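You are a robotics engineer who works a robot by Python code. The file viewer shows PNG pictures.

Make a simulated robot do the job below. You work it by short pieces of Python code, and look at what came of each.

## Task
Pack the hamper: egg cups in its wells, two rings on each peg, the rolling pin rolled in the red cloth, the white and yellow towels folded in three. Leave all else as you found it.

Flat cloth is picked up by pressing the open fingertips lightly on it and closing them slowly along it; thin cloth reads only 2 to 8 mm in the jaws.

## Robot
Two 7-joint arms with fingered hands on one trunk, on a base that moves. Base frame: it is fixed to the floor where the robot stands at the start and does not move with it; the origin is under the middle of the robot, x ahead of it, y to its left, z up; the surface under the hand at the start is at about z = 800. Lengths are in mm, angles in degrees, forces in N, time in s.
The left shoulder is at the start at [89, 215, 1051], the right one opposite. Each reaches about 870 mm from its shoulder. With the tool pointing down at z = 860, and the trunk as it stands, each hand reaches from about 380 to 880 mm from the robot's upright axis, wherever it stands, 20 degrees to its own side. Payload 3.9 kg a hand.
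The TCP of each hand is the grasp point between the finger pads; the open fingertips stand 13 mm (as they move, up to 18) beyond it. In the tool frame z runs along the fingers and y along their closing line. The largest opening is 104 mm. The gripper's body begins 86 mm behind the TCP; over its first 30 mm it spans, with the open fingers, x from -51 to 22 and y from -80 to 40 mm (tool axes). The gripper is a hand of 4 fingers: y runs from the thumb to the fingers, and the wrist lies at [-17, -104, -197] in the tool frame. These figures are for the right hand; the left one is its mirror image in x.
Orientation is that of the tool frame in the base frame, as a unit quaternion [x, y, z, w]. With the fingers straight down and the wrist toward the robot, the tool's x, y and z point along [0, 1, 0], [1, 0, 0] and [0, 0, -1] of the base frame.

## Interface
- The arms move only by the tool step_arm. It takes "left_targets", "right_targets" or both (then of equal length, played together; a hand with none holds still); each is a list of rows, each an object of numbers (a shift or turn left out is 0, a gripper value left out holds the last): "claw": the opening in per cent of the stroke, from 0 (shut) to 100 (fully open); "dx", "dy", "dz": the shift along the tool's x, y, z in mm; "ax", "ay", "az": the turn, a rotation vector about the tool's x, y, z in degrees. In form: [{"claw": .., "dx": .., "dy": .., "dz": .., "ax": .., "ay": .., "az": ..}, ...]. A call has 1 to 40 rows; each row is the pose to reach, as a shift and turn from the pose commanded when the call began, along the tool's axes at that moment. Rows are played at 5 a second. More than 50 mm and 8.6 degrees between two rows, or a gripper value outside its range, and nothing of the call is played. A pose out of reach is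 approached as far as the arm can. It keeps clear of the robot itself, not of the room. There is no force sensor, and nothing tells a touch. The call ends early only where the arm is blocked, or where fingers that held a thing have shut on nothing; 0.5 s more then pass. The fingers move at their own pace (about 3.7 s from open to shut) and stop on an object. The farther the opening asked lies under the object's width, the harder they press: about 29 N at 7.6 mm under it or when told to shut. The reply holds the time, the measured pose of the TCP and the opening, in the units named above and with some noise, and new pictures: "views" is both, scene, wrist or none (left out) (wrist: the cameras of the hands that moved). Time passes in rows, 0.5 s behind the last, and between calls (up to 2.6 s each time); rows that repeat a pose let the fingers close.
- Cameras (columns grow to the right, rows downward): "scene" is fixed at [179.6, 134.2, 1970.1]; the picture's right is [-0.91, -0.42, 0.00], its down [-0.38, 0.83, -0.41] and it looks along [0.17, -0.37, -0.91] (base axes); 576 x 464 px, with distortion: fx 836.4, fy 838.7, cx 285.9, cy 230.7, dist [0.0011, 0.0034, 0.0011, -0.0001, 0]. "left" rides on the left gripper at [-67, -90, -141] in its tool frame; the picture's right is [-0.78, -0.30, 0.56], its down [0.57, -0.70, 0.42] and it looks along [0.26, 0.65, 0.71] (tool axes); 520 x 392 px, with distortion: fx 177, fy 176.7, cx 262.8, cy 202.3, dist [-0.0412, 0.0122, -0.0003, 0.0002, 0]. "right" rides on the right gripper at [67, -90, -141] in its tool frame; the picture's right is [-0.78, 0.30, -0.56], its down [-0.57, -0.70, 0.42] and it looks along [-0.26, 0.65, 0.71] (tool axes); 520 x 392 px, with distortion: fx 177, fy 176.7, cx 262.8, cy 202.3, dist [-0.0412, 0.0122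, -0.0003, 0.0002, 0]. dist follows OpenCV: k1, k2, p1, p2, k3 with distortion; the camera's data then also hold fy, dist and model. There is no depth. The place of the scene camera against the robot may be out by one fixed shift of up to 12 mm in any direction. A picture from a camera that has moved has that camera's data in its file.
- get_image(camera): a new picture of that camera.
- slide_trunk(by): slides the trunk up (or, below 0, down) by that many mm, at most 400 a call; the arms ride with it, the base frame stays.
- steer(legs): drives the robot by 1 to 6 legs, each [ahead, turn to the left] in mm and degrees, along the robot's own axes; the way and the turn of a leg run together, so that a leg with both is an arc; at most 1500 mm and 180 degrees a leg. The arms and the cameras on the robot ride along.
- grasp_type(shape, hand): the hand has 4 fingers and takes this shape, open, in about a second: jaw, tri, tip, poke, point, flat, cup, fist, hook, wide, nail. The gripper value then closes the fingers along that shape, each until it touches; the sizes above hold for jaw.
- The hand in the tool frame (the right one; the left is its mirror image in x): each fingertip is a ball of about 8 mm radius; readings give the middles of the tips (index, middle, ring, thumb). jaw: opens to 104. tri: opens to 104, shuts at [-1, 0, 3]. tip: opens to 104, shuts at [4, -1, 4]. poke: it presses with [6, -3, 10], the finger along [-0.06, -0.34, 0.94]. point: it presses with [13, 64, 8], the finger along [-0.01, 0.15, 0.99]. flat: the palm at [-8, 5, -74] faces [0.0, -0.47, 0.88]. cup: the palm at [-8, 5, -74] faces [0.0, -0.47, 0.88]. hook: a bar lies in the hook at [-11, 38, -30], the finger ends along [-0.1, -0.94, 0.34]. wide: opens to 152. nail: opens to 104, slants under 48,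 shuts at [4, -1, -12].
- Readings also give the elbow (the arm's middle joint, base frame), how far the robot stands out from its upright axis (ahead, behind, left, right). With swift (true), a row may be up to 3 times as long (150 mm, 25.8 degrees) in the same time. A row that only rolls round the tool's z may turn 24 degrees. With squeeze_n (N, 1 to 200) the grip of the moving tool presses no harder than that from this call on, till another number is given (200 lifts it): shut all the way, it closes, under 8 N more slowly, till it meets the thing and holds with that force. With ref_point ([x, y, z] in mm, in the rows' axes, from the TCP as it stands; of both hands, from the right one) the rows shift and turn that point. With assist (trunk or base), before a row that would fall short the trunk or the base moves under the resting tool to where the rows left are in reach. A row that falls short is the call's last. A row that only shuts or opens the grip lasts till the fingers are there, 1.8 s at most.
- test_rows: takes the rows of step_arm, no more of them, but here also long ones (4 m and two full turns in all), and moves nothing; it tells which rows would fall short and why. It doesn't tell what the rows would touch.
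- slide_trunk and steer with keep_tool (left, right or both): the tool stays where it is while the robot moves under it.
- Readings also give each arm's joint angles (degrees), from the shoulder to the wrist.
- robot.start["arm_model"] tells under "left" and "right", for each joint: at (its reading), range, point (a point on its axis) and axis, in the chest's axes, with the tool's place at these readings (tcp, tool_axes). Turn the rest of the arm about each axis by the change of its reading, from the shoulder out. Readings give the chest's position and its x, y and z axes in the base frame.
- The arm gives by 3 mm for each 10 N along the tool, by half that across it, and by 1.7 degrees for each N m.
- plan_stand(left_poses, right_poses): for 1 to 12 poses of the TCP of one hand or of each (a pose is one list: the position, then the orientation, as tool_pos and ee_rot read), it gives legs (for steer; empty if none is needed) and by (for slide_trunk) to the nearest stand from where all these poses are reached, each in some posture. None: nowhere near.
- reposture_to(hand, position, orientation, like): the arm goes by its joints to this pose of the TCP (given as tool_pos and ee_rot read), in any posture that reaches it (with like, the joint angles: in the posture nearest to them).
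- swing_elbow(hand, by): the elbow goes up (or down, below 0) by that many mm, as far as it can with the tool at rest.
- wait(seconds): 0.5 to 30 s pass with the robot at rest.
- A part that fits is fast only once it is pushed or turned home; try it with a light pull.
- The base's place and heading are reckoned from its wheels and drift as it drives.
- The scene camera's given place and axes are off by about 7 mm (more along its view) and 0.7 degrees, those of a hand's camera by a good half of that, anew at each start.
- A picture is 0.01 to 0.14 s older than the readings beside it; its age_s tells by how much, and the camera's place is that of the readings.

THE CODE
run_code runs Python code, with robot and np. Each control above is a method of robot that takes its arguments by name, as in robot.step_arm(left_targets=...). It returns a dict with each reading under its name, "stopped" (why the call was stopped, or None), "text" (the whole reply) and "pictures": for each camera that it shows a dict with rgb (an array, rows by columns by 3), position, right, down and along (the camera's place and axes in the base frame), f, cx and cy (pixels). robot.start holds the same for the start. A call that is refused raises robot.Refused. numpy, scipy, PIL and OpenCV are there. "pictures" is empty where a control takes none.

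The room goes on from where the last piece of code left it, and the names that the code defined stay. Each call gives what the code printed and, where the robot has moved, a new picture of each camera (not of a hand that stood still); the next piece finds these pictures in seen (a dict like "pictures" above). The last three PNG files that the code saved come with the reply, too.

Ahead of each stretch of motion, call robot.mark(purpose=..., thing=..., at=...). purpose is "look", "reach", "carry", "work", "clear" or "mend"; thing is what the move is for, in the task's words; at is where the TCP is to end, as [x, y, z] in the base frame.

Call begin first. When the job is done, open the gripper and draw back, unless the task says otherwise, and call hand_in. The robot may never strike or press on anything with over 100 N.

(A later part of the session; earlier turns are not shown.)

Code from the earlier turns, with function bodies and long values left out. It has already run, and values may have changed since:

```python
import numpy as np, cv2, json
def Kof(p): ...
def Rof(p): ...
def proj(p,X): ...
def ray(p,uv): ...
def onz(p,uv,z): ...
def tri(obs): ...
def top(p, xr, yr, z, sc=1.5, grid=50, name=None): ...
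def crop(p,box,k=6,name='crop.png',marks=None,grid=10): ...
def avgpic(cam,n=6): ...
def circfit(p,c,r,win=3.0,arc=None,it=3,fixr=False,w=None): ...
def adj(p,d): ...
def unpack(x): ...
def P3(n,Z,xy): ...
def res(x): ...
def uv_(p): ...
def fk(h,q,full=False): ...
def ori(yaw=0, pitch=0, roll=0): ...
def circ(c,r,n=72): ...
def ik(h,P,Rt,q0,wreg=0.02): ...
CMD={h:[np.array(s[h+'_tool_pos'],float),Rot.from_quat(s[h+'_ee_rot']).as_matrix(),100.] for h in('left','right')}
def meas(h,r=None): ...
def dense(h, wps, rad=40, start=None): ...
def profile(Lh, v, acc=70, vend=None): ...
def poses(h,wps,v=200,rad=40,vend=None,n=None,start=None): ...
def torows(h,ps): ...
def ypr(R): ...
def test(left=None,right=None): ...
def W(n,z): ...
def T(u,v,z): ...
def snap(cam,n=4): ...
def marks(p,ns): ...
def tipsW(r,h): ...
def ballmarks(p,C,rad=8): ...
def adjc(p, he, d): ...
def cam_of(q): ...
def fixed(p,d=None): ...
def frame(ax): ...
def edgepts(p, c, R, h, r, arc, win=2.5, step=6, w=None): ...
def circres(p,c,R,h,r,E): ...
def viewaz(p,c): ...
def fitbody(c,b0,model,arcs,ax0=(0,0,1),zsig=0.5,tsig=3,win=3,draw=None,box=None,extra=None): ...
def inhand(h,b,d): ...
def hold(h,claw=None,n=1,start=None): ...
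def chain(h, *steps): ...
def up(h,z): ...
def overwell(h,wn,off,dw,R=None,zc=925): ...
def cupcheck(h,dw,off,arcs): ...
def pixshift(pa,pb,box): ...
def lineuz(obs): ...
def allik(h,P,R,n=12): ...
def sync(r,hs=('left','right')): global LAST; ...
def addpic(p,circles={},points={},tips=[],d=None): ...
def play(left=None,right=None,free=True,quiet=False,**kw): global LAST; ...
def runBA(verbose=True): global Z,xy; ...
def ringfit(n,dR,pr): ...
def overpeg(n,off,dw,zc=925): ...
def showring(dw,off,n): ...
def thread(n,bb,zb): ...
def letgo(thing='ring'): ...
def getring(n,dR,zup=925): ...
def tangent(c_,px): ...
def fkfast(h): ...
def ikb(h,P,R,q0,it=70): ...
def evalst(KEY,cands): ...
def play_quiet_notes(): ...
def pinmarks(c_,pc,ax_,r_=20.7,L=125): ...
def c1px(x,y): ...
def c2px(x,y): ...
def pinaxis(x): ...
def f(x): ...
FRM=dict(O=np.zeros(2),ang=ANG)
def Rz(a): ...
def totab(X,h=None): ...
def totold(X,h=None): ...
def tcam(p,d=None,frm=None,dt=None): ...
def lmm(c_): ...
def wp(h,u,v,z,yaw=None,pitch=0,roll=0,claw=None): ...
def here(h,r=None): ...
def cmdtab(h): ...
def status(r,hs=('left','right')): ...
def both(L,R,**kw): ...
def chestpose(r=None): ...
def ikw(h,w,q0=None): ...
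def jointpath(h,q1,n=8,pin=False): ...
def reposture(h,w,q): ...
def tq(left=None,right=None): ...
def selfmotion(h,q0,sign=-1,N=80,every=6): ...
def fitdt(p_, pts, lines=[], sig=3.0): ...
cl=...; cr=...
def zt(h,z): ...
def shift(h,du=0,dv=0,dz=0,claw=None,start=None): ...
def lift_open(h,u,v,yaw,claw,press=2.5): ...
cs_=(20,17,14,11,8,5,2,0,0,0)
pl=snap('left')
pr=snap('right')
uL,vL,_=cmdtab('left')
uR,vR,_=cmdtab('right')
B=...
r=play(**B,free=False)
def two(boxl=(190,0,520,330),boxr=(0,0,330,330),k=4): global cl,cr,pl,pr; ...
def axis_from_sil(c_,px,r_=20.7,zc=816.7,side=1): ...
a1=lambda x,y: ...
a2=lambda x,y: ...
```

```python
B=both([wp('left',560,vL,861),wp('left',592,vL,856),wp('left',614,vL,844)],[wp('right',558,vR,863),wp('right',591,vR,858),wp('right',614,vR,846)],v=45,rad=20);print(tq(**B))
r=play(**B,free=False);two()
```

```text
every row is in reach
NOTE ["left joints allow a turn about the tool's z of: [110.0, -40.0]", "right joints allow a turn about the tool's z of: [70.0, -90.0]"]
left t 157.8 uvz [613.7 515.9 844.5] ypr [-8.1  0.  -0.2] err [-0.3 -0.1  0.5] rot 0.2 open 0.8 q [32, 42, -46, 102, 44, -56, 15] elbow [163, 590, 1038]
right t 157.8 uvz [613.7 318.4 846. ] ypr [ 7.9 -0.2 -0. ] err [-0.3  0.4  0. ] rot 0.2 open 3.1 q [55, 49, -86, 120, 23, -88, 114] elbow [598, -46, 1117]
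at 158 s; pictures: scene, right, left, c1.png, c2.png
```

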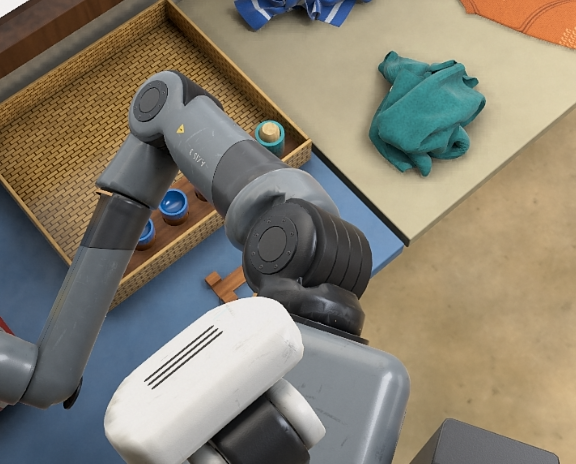

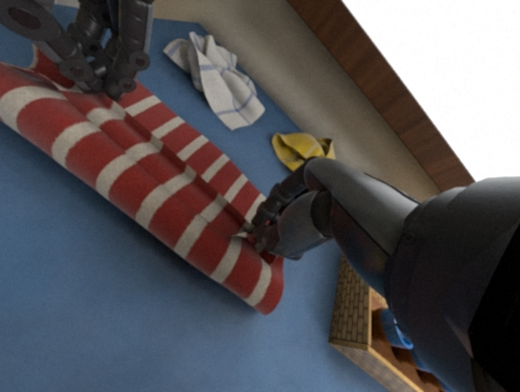

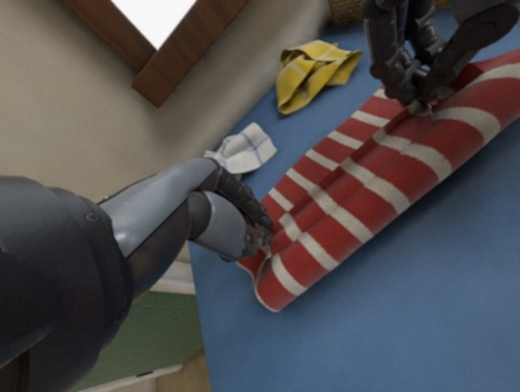

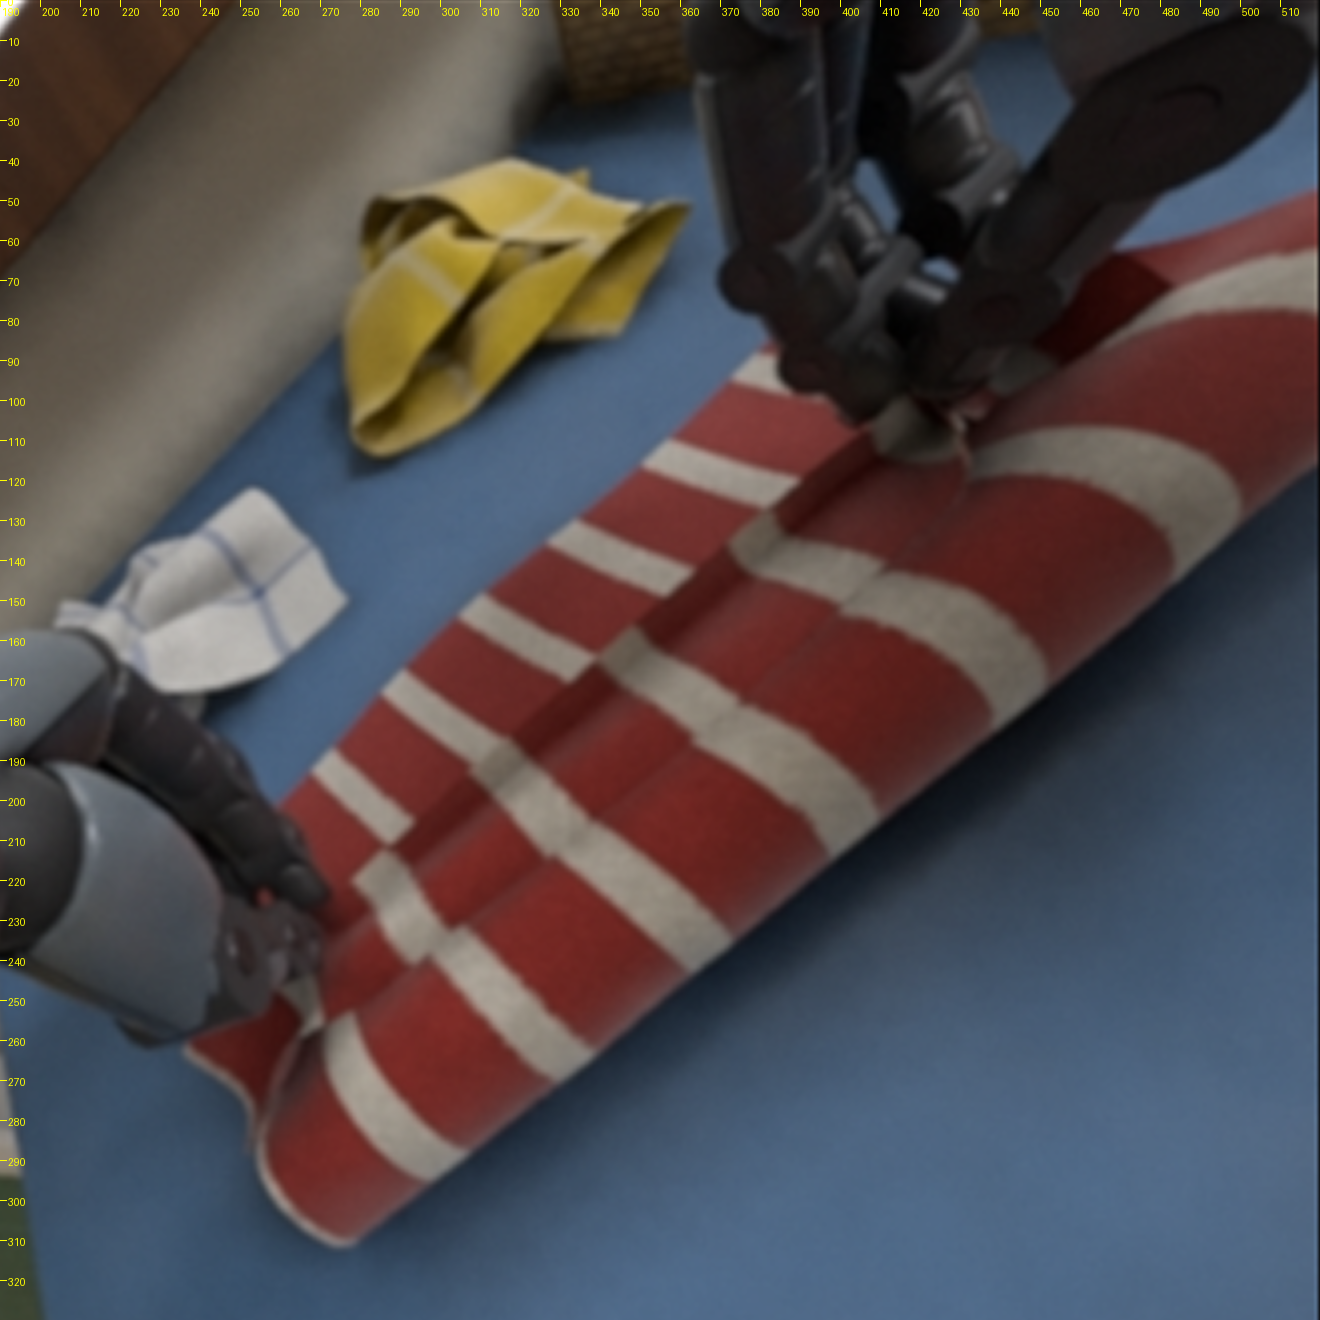

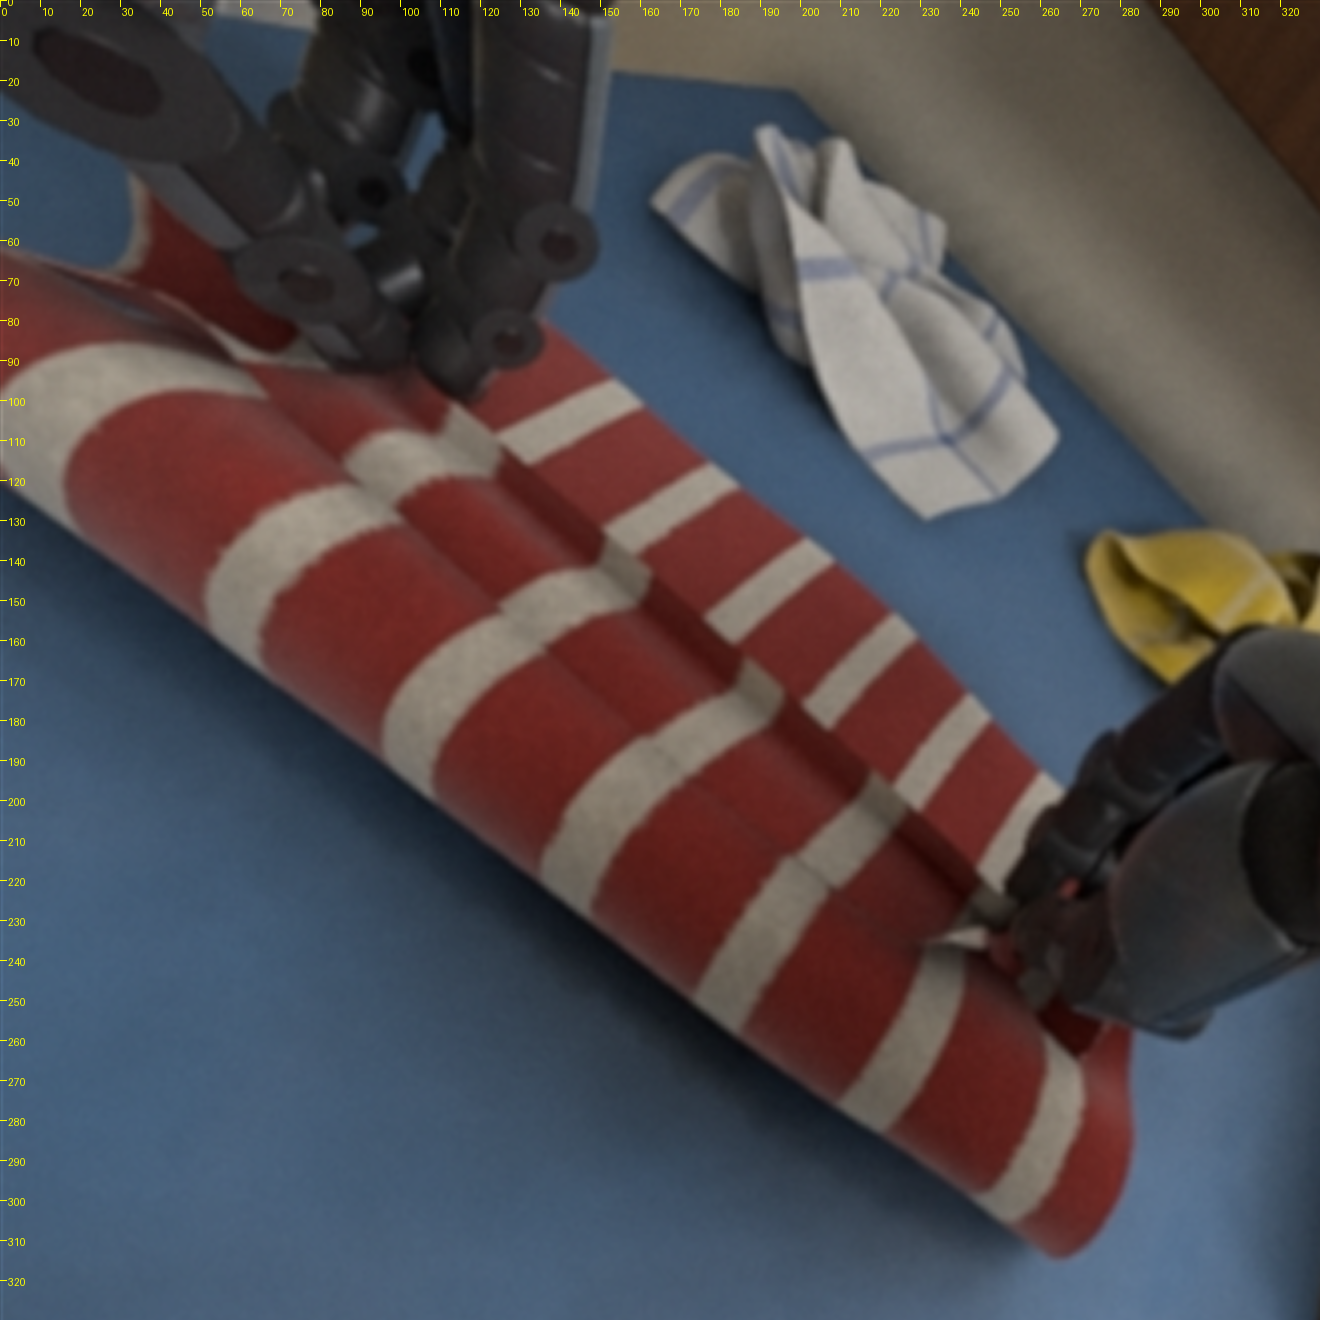

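```python
robot.mark(purpose='clear',thing='red cloth',at=wp('right',640,230,930)[0].tolist())
rel=lambda h:[shift(h,du=k*2.2,dz=-0.5*k,claw=c) for k,c in enumerate((4,9,14,19,24,24))]
r=play(left=rel('left'),right=rel('right'),free=False)
B=both([wp('left',630,vL,885,claw=30),wp('left',560,470,905,-8,14,claw=70)],[wp('right',630,vR,890,claw=30),wp('right',640,225,930,45,0,claw=62)],v=130,rad=25);print(tq(**B))
r=play(**B);two((150,0,520,370),(0,0,370,370),3)
```

```text
NOTE ["left joints allow a turn about the tool's z of: [100.0, -40.0]", "right joints allow a turn about the tool's z of: [70.0, -90.0]"]
left t 159.6 uvz [625.3 515.8 842.3] ypr [-8.1  0.  -0.2] err [ 0.3 -0.2  0.8] rot 0.2 open 23.8 q [34, 40, -46, 99, 44, -56, 14] elbow [174, 587, 1038]
right t 159.6 uvz [624.4 318.1 843.4] ypr [ 7.9 -0.2 -0. ] err [-0.6  0.1 -0.1] rot 0.2 open 26.1 q [55, 49, -86, 118, 24, -87, 113] elbow [599, -47, 1118]
every row is in reach
NOTE ["left joints allow a turn about the tool's z of: [220.0, -110.0]", "right joints allow a turn about the tool's z of: [100.0, -230.0]"]
left t 162.4 uvz [559.1 469.5 905.7] ypr [-7.9 13.9 -0.2] err [-0.9 -0.5  0.7] rot 0.2 open 74.1 q [16, 50, -40, 125, 30, -50, 24] elbow [75, 588, 1027]
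right t 162.4 uvz [640.5 225.2 929.8] ypr [45.1  0.2 -0.1] err [ 0.5  0.2 -0.2] rot 0.3 open 64.0 q [56, 88, -82, 140, 31, -50, 75] elbow [556, -194, 1236]
at 162 s; pictures: scene, right, left, c1.png, c2.png
```

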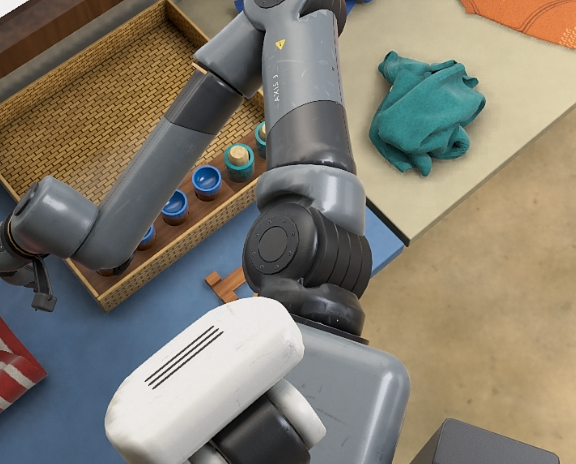

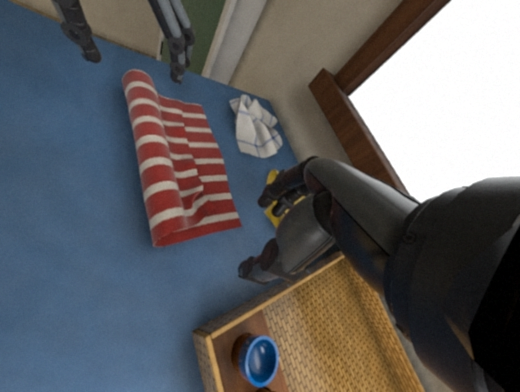

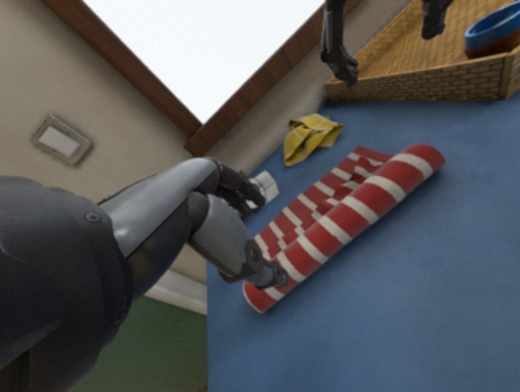

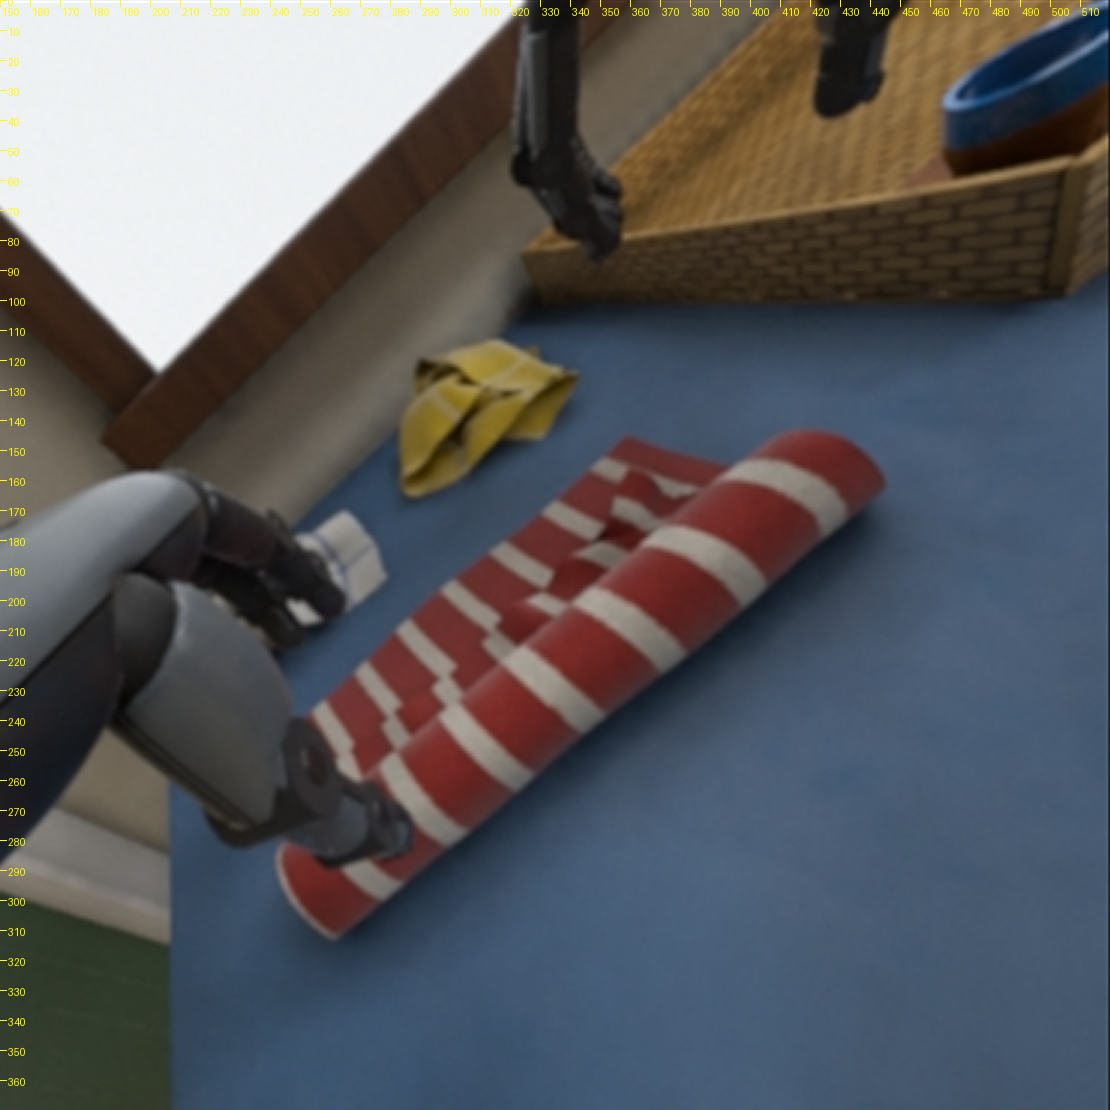

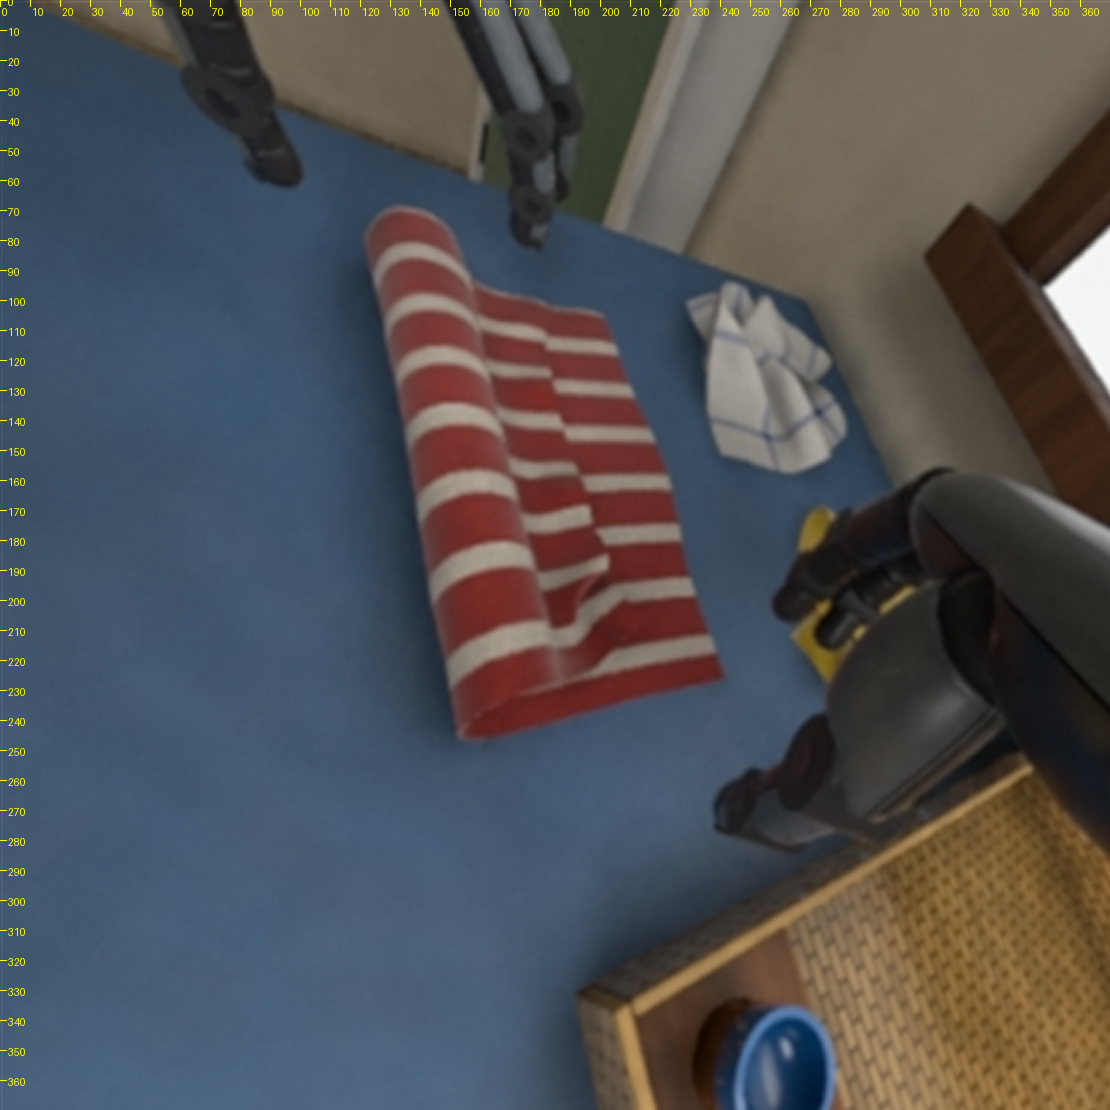

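```python
a1=lambda x,y:(150+x/3,y/3);a2=lambda x,y:(x/3,y/3)
print('near sil',[axis_from_sil(cl,a1(*x),23,817,-1) for x in[(420,868),(600,718),(800,560)]],[axis_from_sil(cr,a2(*x),23,817,-1) for x in[(385,330),(418,510),(447,670)]])
print('far sil',[axis_from_sil(cl,a1(*x),23,817,1) for x in[(395,755),(520,650),(700,492)]])
top(cr,(500,960),(200,660),797,2.2,name='c2.png')
robot.mark(purpose='reach',thing='rolling pin',at=wp('left',500,408,775)[0].tolist())
r=robot.grasp_type(shape='flat',hand='left');LAST=r;CMD['left'][2]=100;print(r['left_opening'],r['left_fingertips']);status(r)
R28=ori(0,28);print((np.array(r['left_fingertips'])@R28.T).round(1),(R28@[8,5,-74]).round(1))
pr=snap('right');pl=snap('left');crop(pl,(100,60,520,392),3,'c1.png')
```

```text
near sil [array([574.7, 504.4]), array([579.8, 402.5]), array([580.4, 301.6])] [array([579.5, 485.6]), array([581.9, 372.1]), array([582.8, 290.5])]
far sil [array([573.5, 482.9]), array([575.5, 408.4]), array([580.2, 306.3])]
95.9 [[-15.9, 90.4, -18.6], [10.7, 99.5, -13.1], [38.5, 91.1, -17.9], [-48.0, 52.0, -44.1]]
left t 163.3 uvz [559.3 469.6 905.8] ypr [-7.9 13.9 -0.2] err [-0.3 -0.2  0.5] rot 0.2 open 95.9 q [16, 50, -40, 125, 30, -50, 24] elbow [75, 588, 1027]
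right t 163.3 uvz [640.5 225.3 929.9] ypr [44.9  0.2 -0.1] err [0.3 0.2 0. ] rot 0.2 open 64.0 q [56, 88, -82, 140, 31, -50, 75] elbow [556, -194, 1236]
[[ 71.1 -15.9  58.9]
 [ 81.7  10.7  58.3]
 [ 72.   38.5  58.6]
 [ 25.2 -48.   63.4]] [-30.3   8.   67.7]
at 163 s; pictures: scene, left, c2.png, c1.png
```

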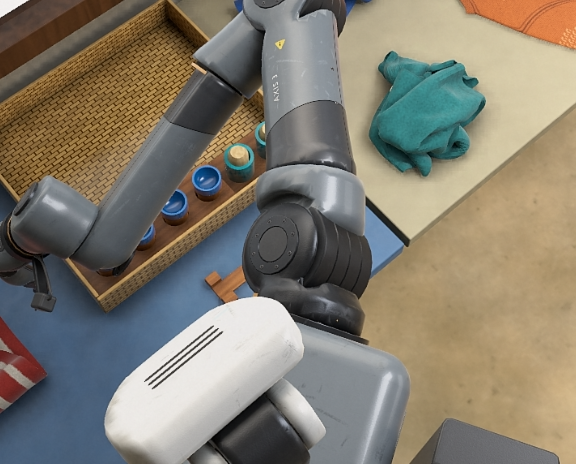

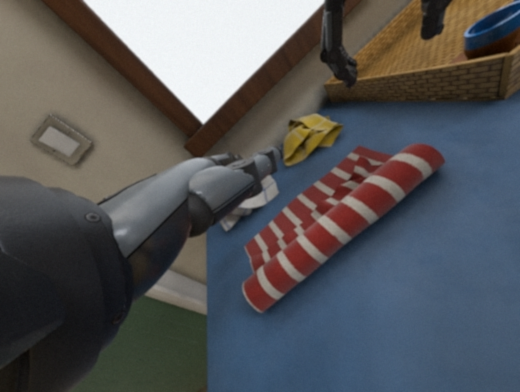

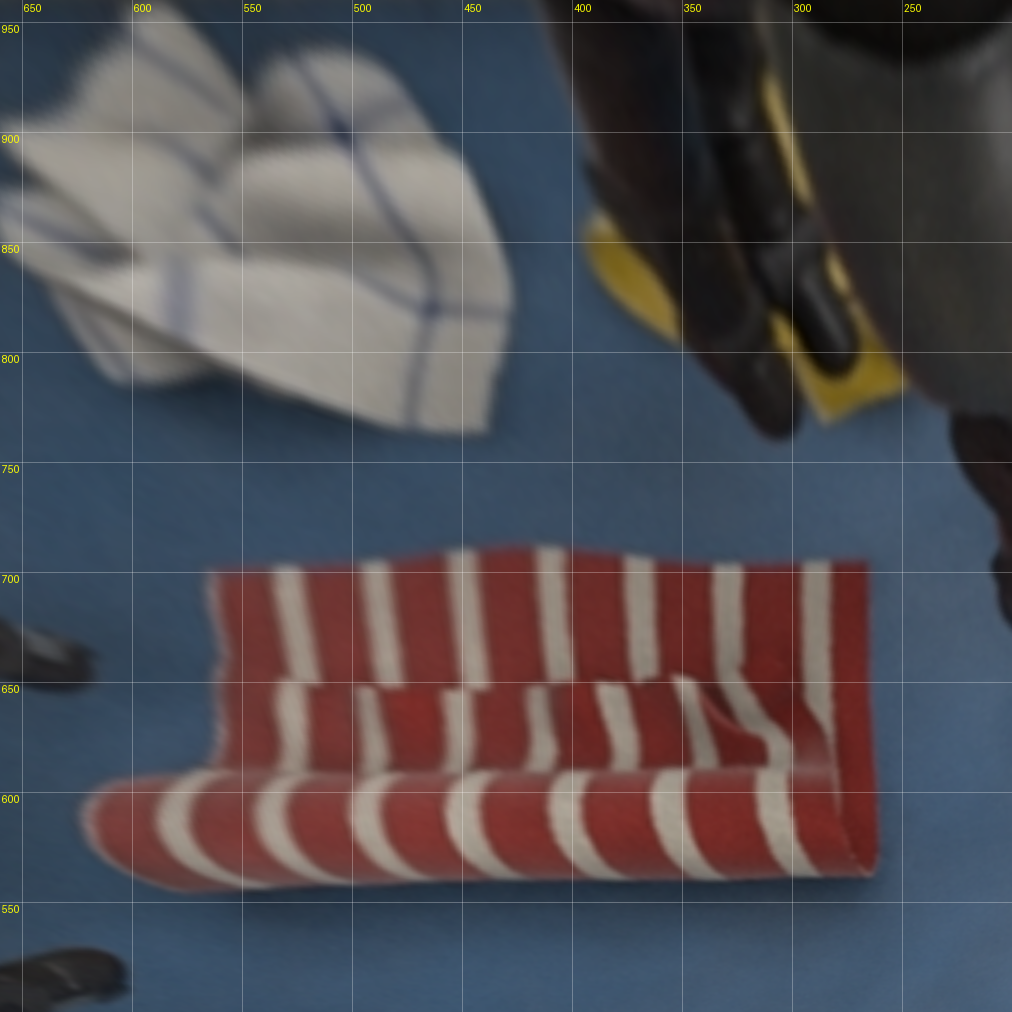

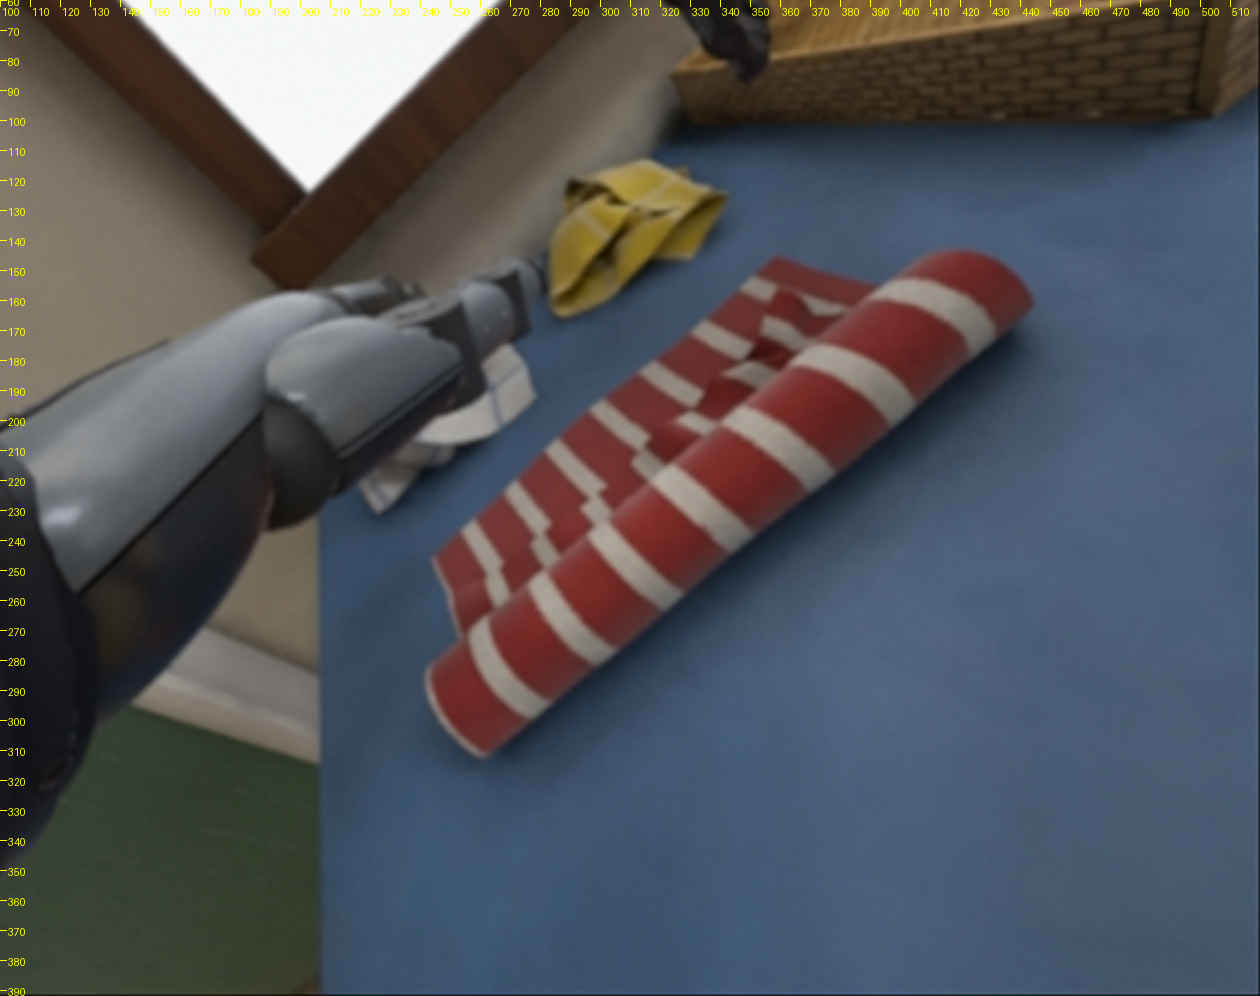

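```python
PT=35;Rt=ori(0,PT);print((np.array(LAST['left_fingertips'])@Rt.T).round(1),(Rt@[8,5,-74]).round(1))
P_=poses('left',[wp('left',520,408,815,0,PT),wp('left',520,408,780)],v=120,rad=20,vend=30)
print(tq(left=P_+poses('left',[wp('left',800,408,778)],start=P_[-1])))
r=play(left=P_,free=False);print(r['left_fingertips'])
two((100,60,520,392),(60,0,300,270),3);crop(pr,(60,0,300,270),5,'c2.png')
```

```text
[[ 63.4 -15.9  67.1]
 [ 74.   10.7  67.8]
 [ 64.4  38.5  66.9]
 [ 17.3 -48.   66. ]] [-38.3   8.   63.5]
every row is in reach
NOTE ["left joints allow a turn about the tool's z of: [220.0, -20.0]"]
left t 165.5 uvz [520.5 408.2 780. ] ypr [-0.  35.2  0.1] err [0.5 0.2 0. ] rot 0.2 open 0.0 q [-20, 19, -36, 108, -18, -9, 23] elbow [-17, 389, 944]
[[-17.1, 95.9, -23.3], [11.3, 106.1, -18.9], [38.6, 97.0, -24.5], [-41.3, 55.9, -47.0]]
at 166 s; pictures: scene, left, c1.png, c2.png
```

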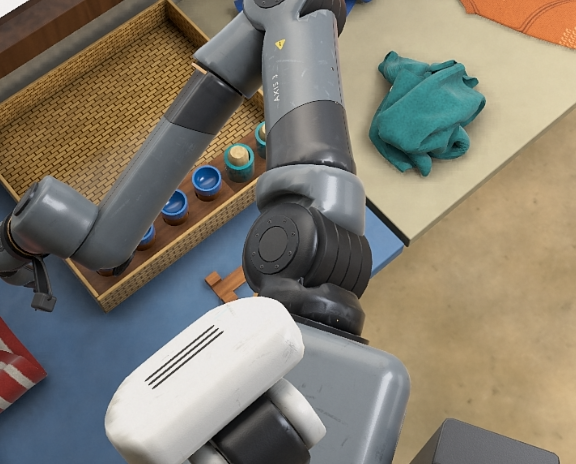

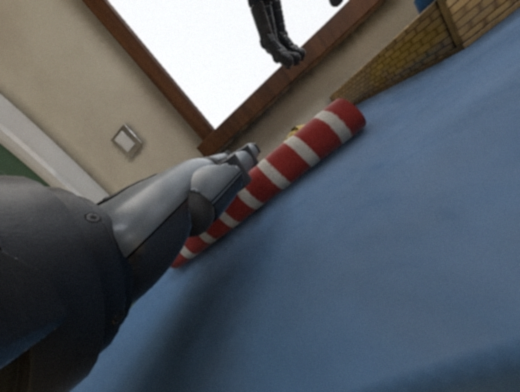

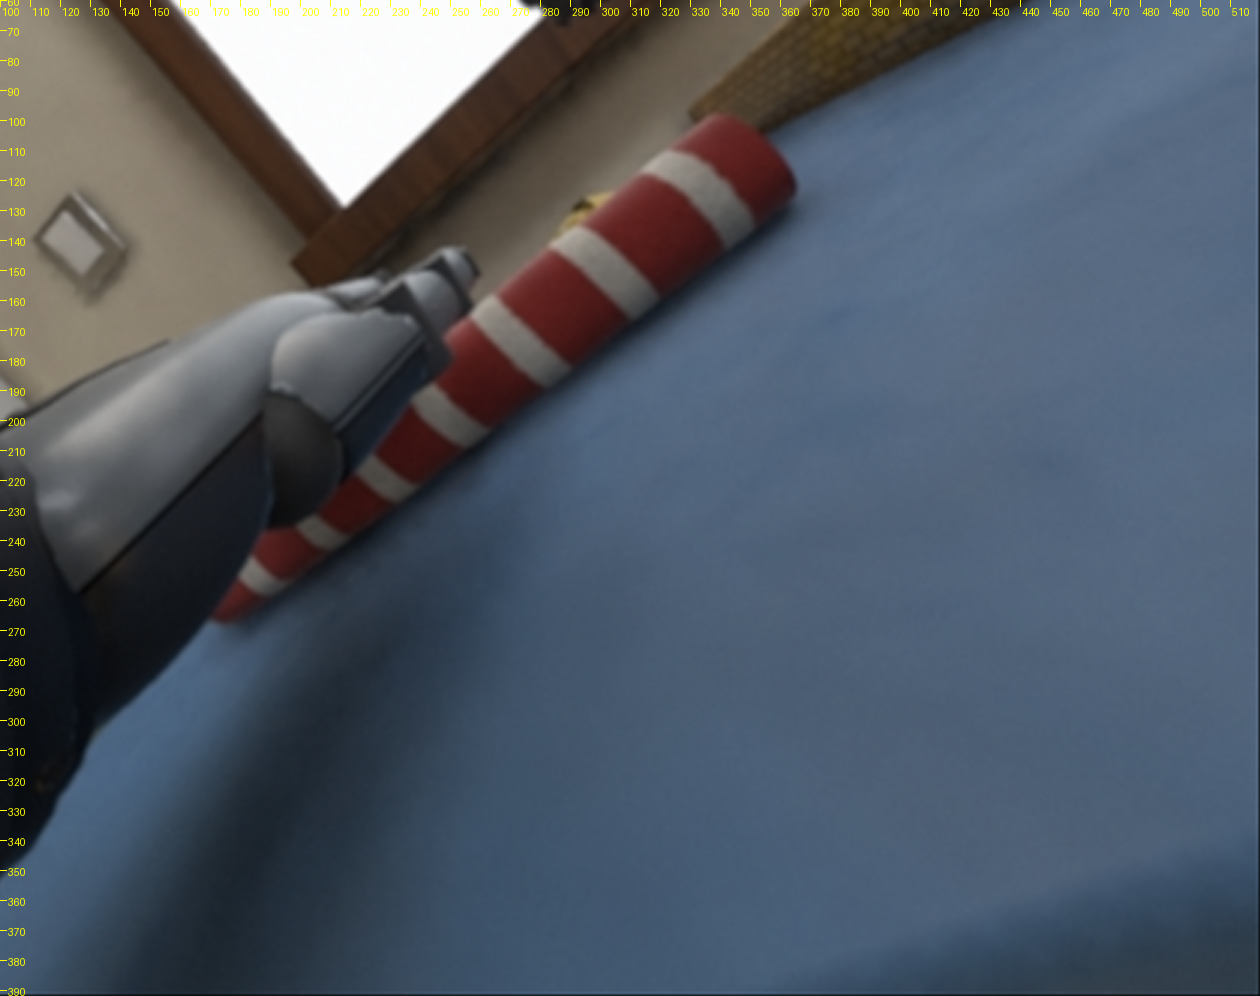

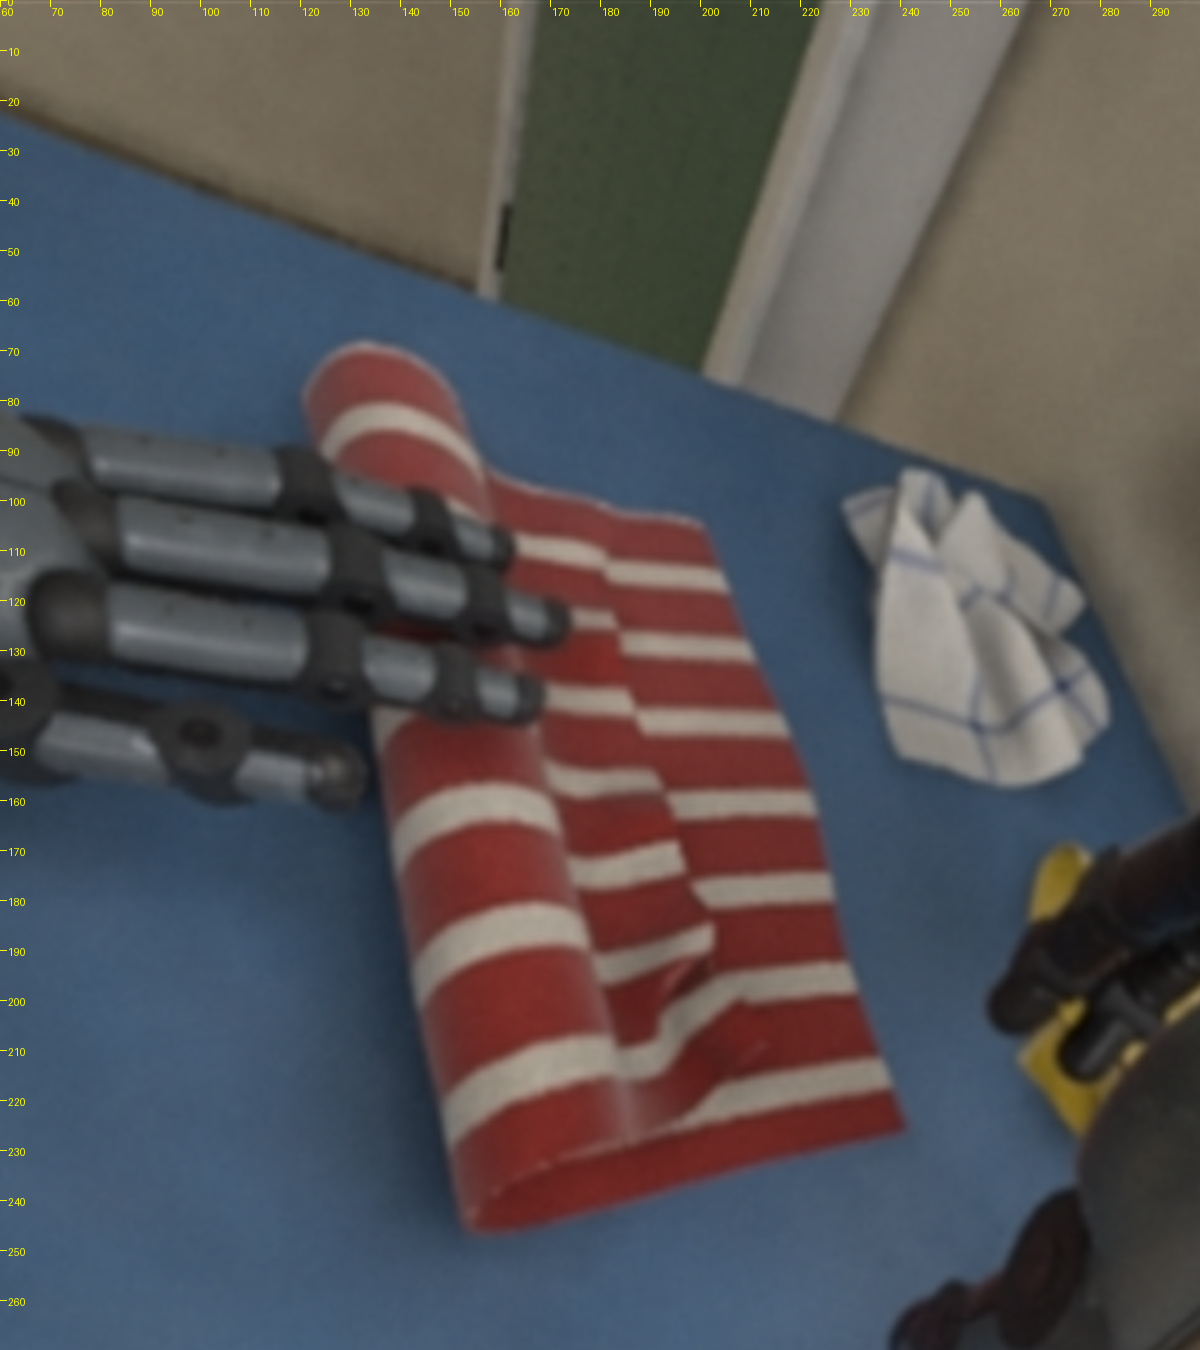

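```python
robot.mark(purpose='work',thing='rolling pin',at=wp('left',780,408,770)[0].tolist())
r=play(left=poses('left',[wp('left',520,408,770.5)],v=25),free=False);print(r['left_fingertips'])
e=meas('left')[0][2]-CMD['left'][0][2]
if e>0.7 or r['left_fingertips'][0][2]<-24.5:
    r=play(left=poses('left',[wp('left',575,408,770)],v=40),free=False);print(r['left_fingertips'])
two((100,60,520,392),(60,0,300,270),3);crop(pr,(60,0,300,270),5,'c2.png')
```

```text
NOTE ["left joints allow a turn about the tool's z of: [220.0, -20.0]"]
left t 166.7 uvz [520.7 408.  770.7] ypr [ 0.1 35.2  0.1] err [0.7 0.  0.2] rot 0.3 open 0.0 q [-20, 18, -36, 106, -18, -8, 23] elbow [-16, 386, 943]
[[-17.1, 95.9, -23.3], [11.3, 106.1, -18.9], [38.6, 97.0, -24.5], [-41.3, 55.9, -47.0]]
at 167 s; pictures: scene, left, c1.png, c2.png
```

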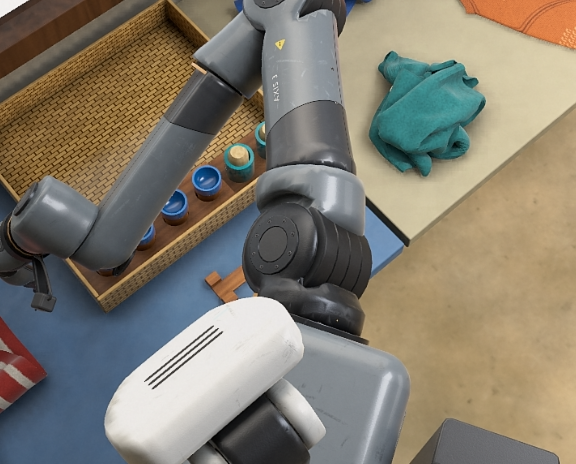

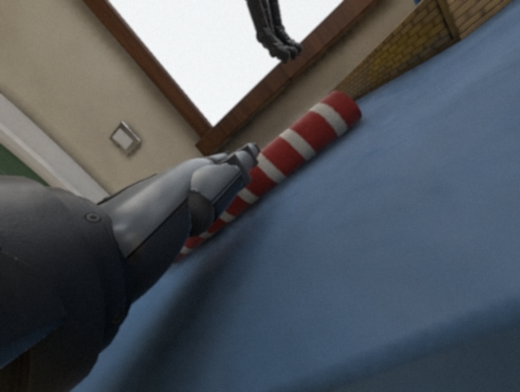

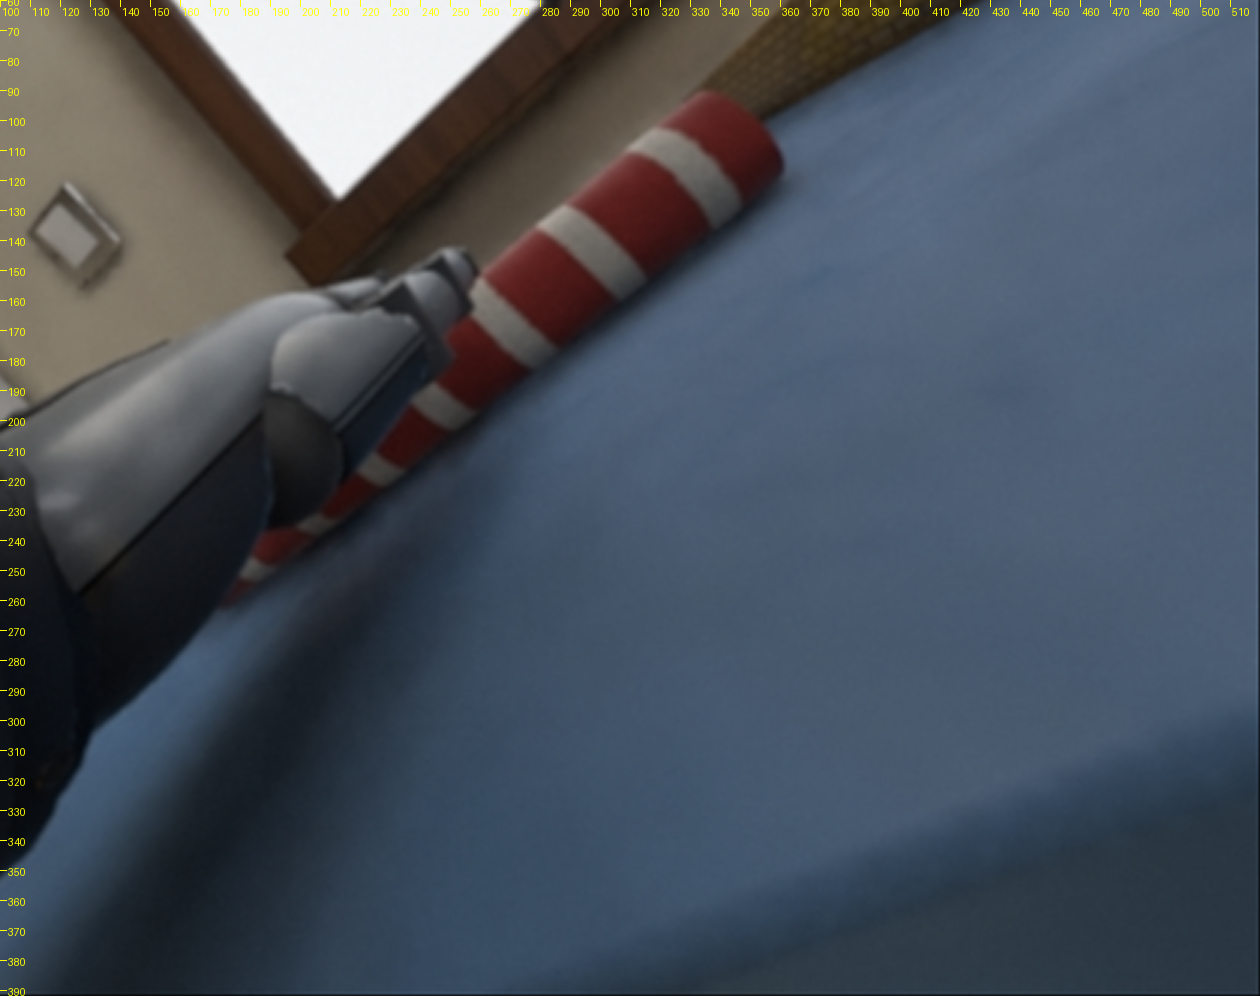

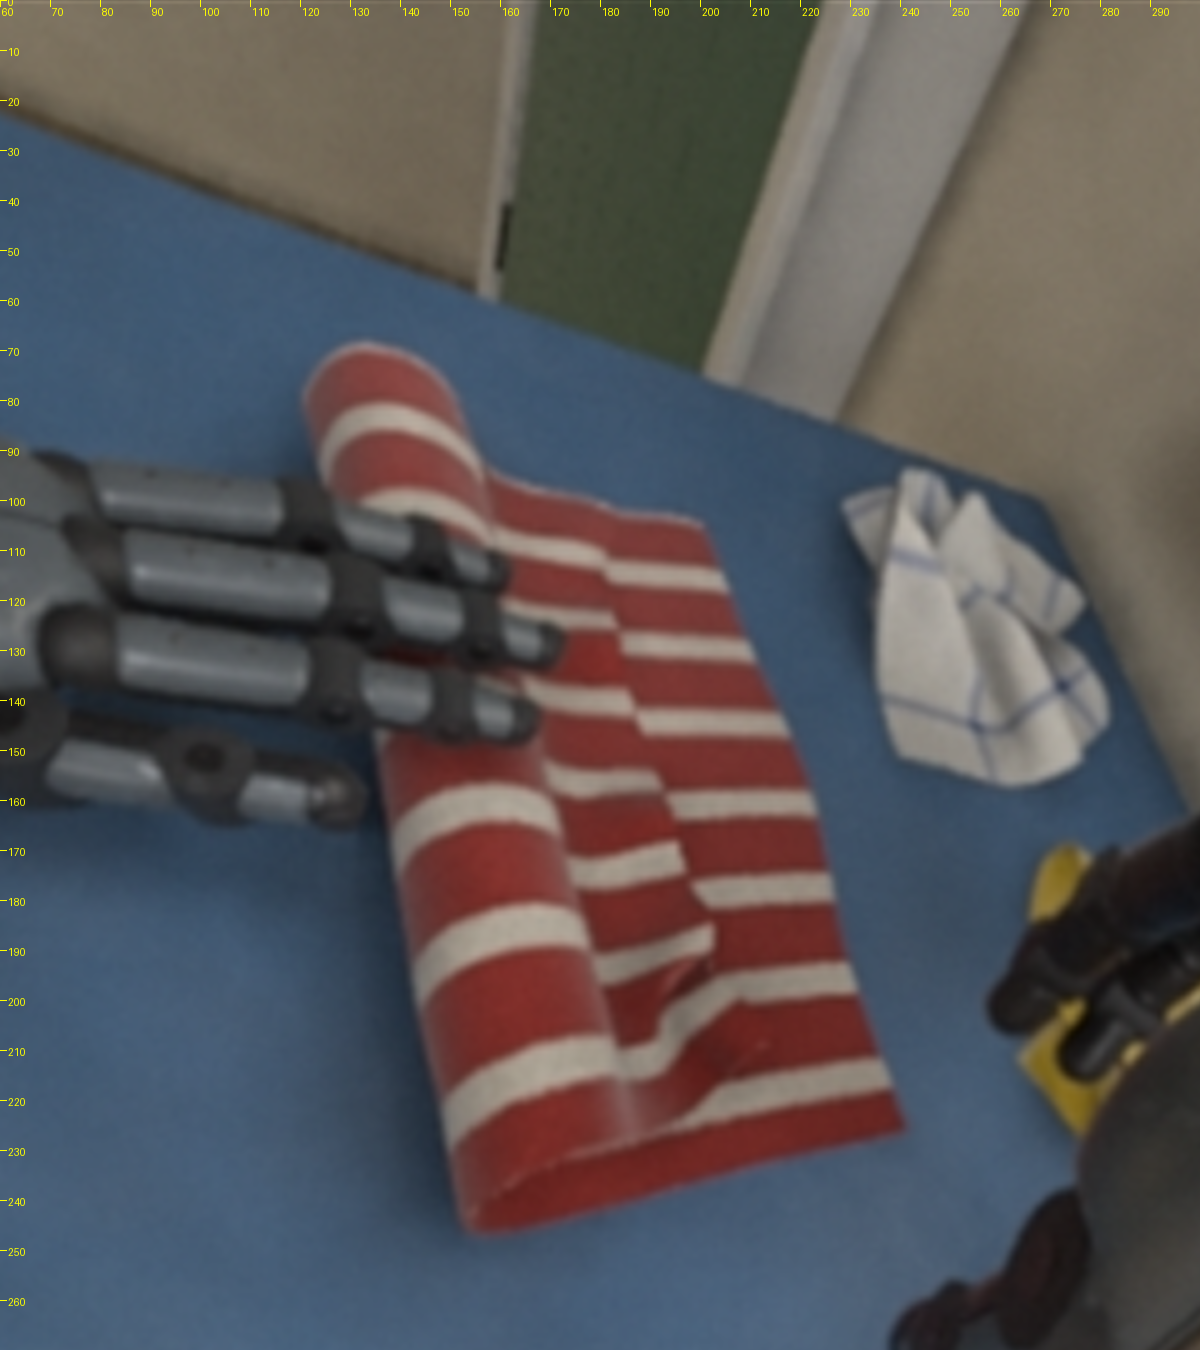

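```python
import inspect
pl=snap('left');pr=snap('right');pl['frm']=dict(FRM);pr['frm']=dict(FRM);cl,cr=tcam(pl),tcam(pr)
crop(pl,(0,0,520,392),2,'c1.png',grid=20);crop(pr,(0,0,520,392),2,'c2.png',grid=20)
ps=snap('scene');crop(ps,(0,0,576,464),2,'c3.png',grid=20)
status(LAST)
print(cl['position'],cr['position'])
print(robot.start['text'][:3000])
```

```text
left t 166.7 uvz [520.7 408.  770.7] ypr [ 0.1 35.2  0.1] err [0.7 0.  0.2] rot 0.3 open 0.0 q [-20, 18, -36, 106, -18, -8, 23] elbow [-16, 386, 943]
right t 166.7 uvz [640.6 225.2 929.9] ypr [44.9  0.2 -0.1] err [0.3 0.1 0. ] rot 0.2 open 64.0 q [56, 88, -82, 140, 31, -50, 75] elbow [556, -194, 1236]
[364.01024142 341.8454882  831.80854391] [ 529.71570119  205.23666957 1071.67729088]
time_s: 0.0
left_tool_pos: [600.2, -95.1, 1047.3]
left_ee_rot: [0.707, 0.707, -0.003, 0.001]
left_opening: 103.7
left_shape: jaw
left_fingertips: [[-12.0, 59.2, 3.0], [10.8, 60.5, 4.2], [35.1, 60.2, -0.2], [-0.4, -59.8, 1.1]]
left_joint angles: [110.5, 31.6, -69.3, 65.0, -102.8, 86.7, -123.0]
left_elbow: [354.0, 224.9, 1168.9]
right_tool_pos: [333.9, -508.3, 956.5]
right_ee_rot: [0.708, 0.706, 0.002, 0.002]
right_opening: 103.7
right_shape: jaw
right_fingertips: [[11.6, 59.0, 3.3], [-11.4, 60.0, 3.1], [-35.9, 59.3, 0.5], [-0.4, -59.7, 1.5]]
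right_joint angles: [-24.4, 56.2, 65.1, 131.9, 83.5, -99.8, 6.9]
right_elbow: [-13.0, -474.0, 900.0]
trunk travel left (down, up): [-477.0, 463.0]
robot x, y, heading: [-1.2, -3.3, 0.1]
stands out: [680.0, 240.0, 300.0, 560.0]
chest position: [0.2, -0.1, 1023.8]
chest axes: [[1.0, 0.0, -0.0001], [0.0, 1.0, 0.0002], [0.0001, -0.0002, 1.0]]
at 167 s; pictures: c1.png, c2.png, c3.png
```

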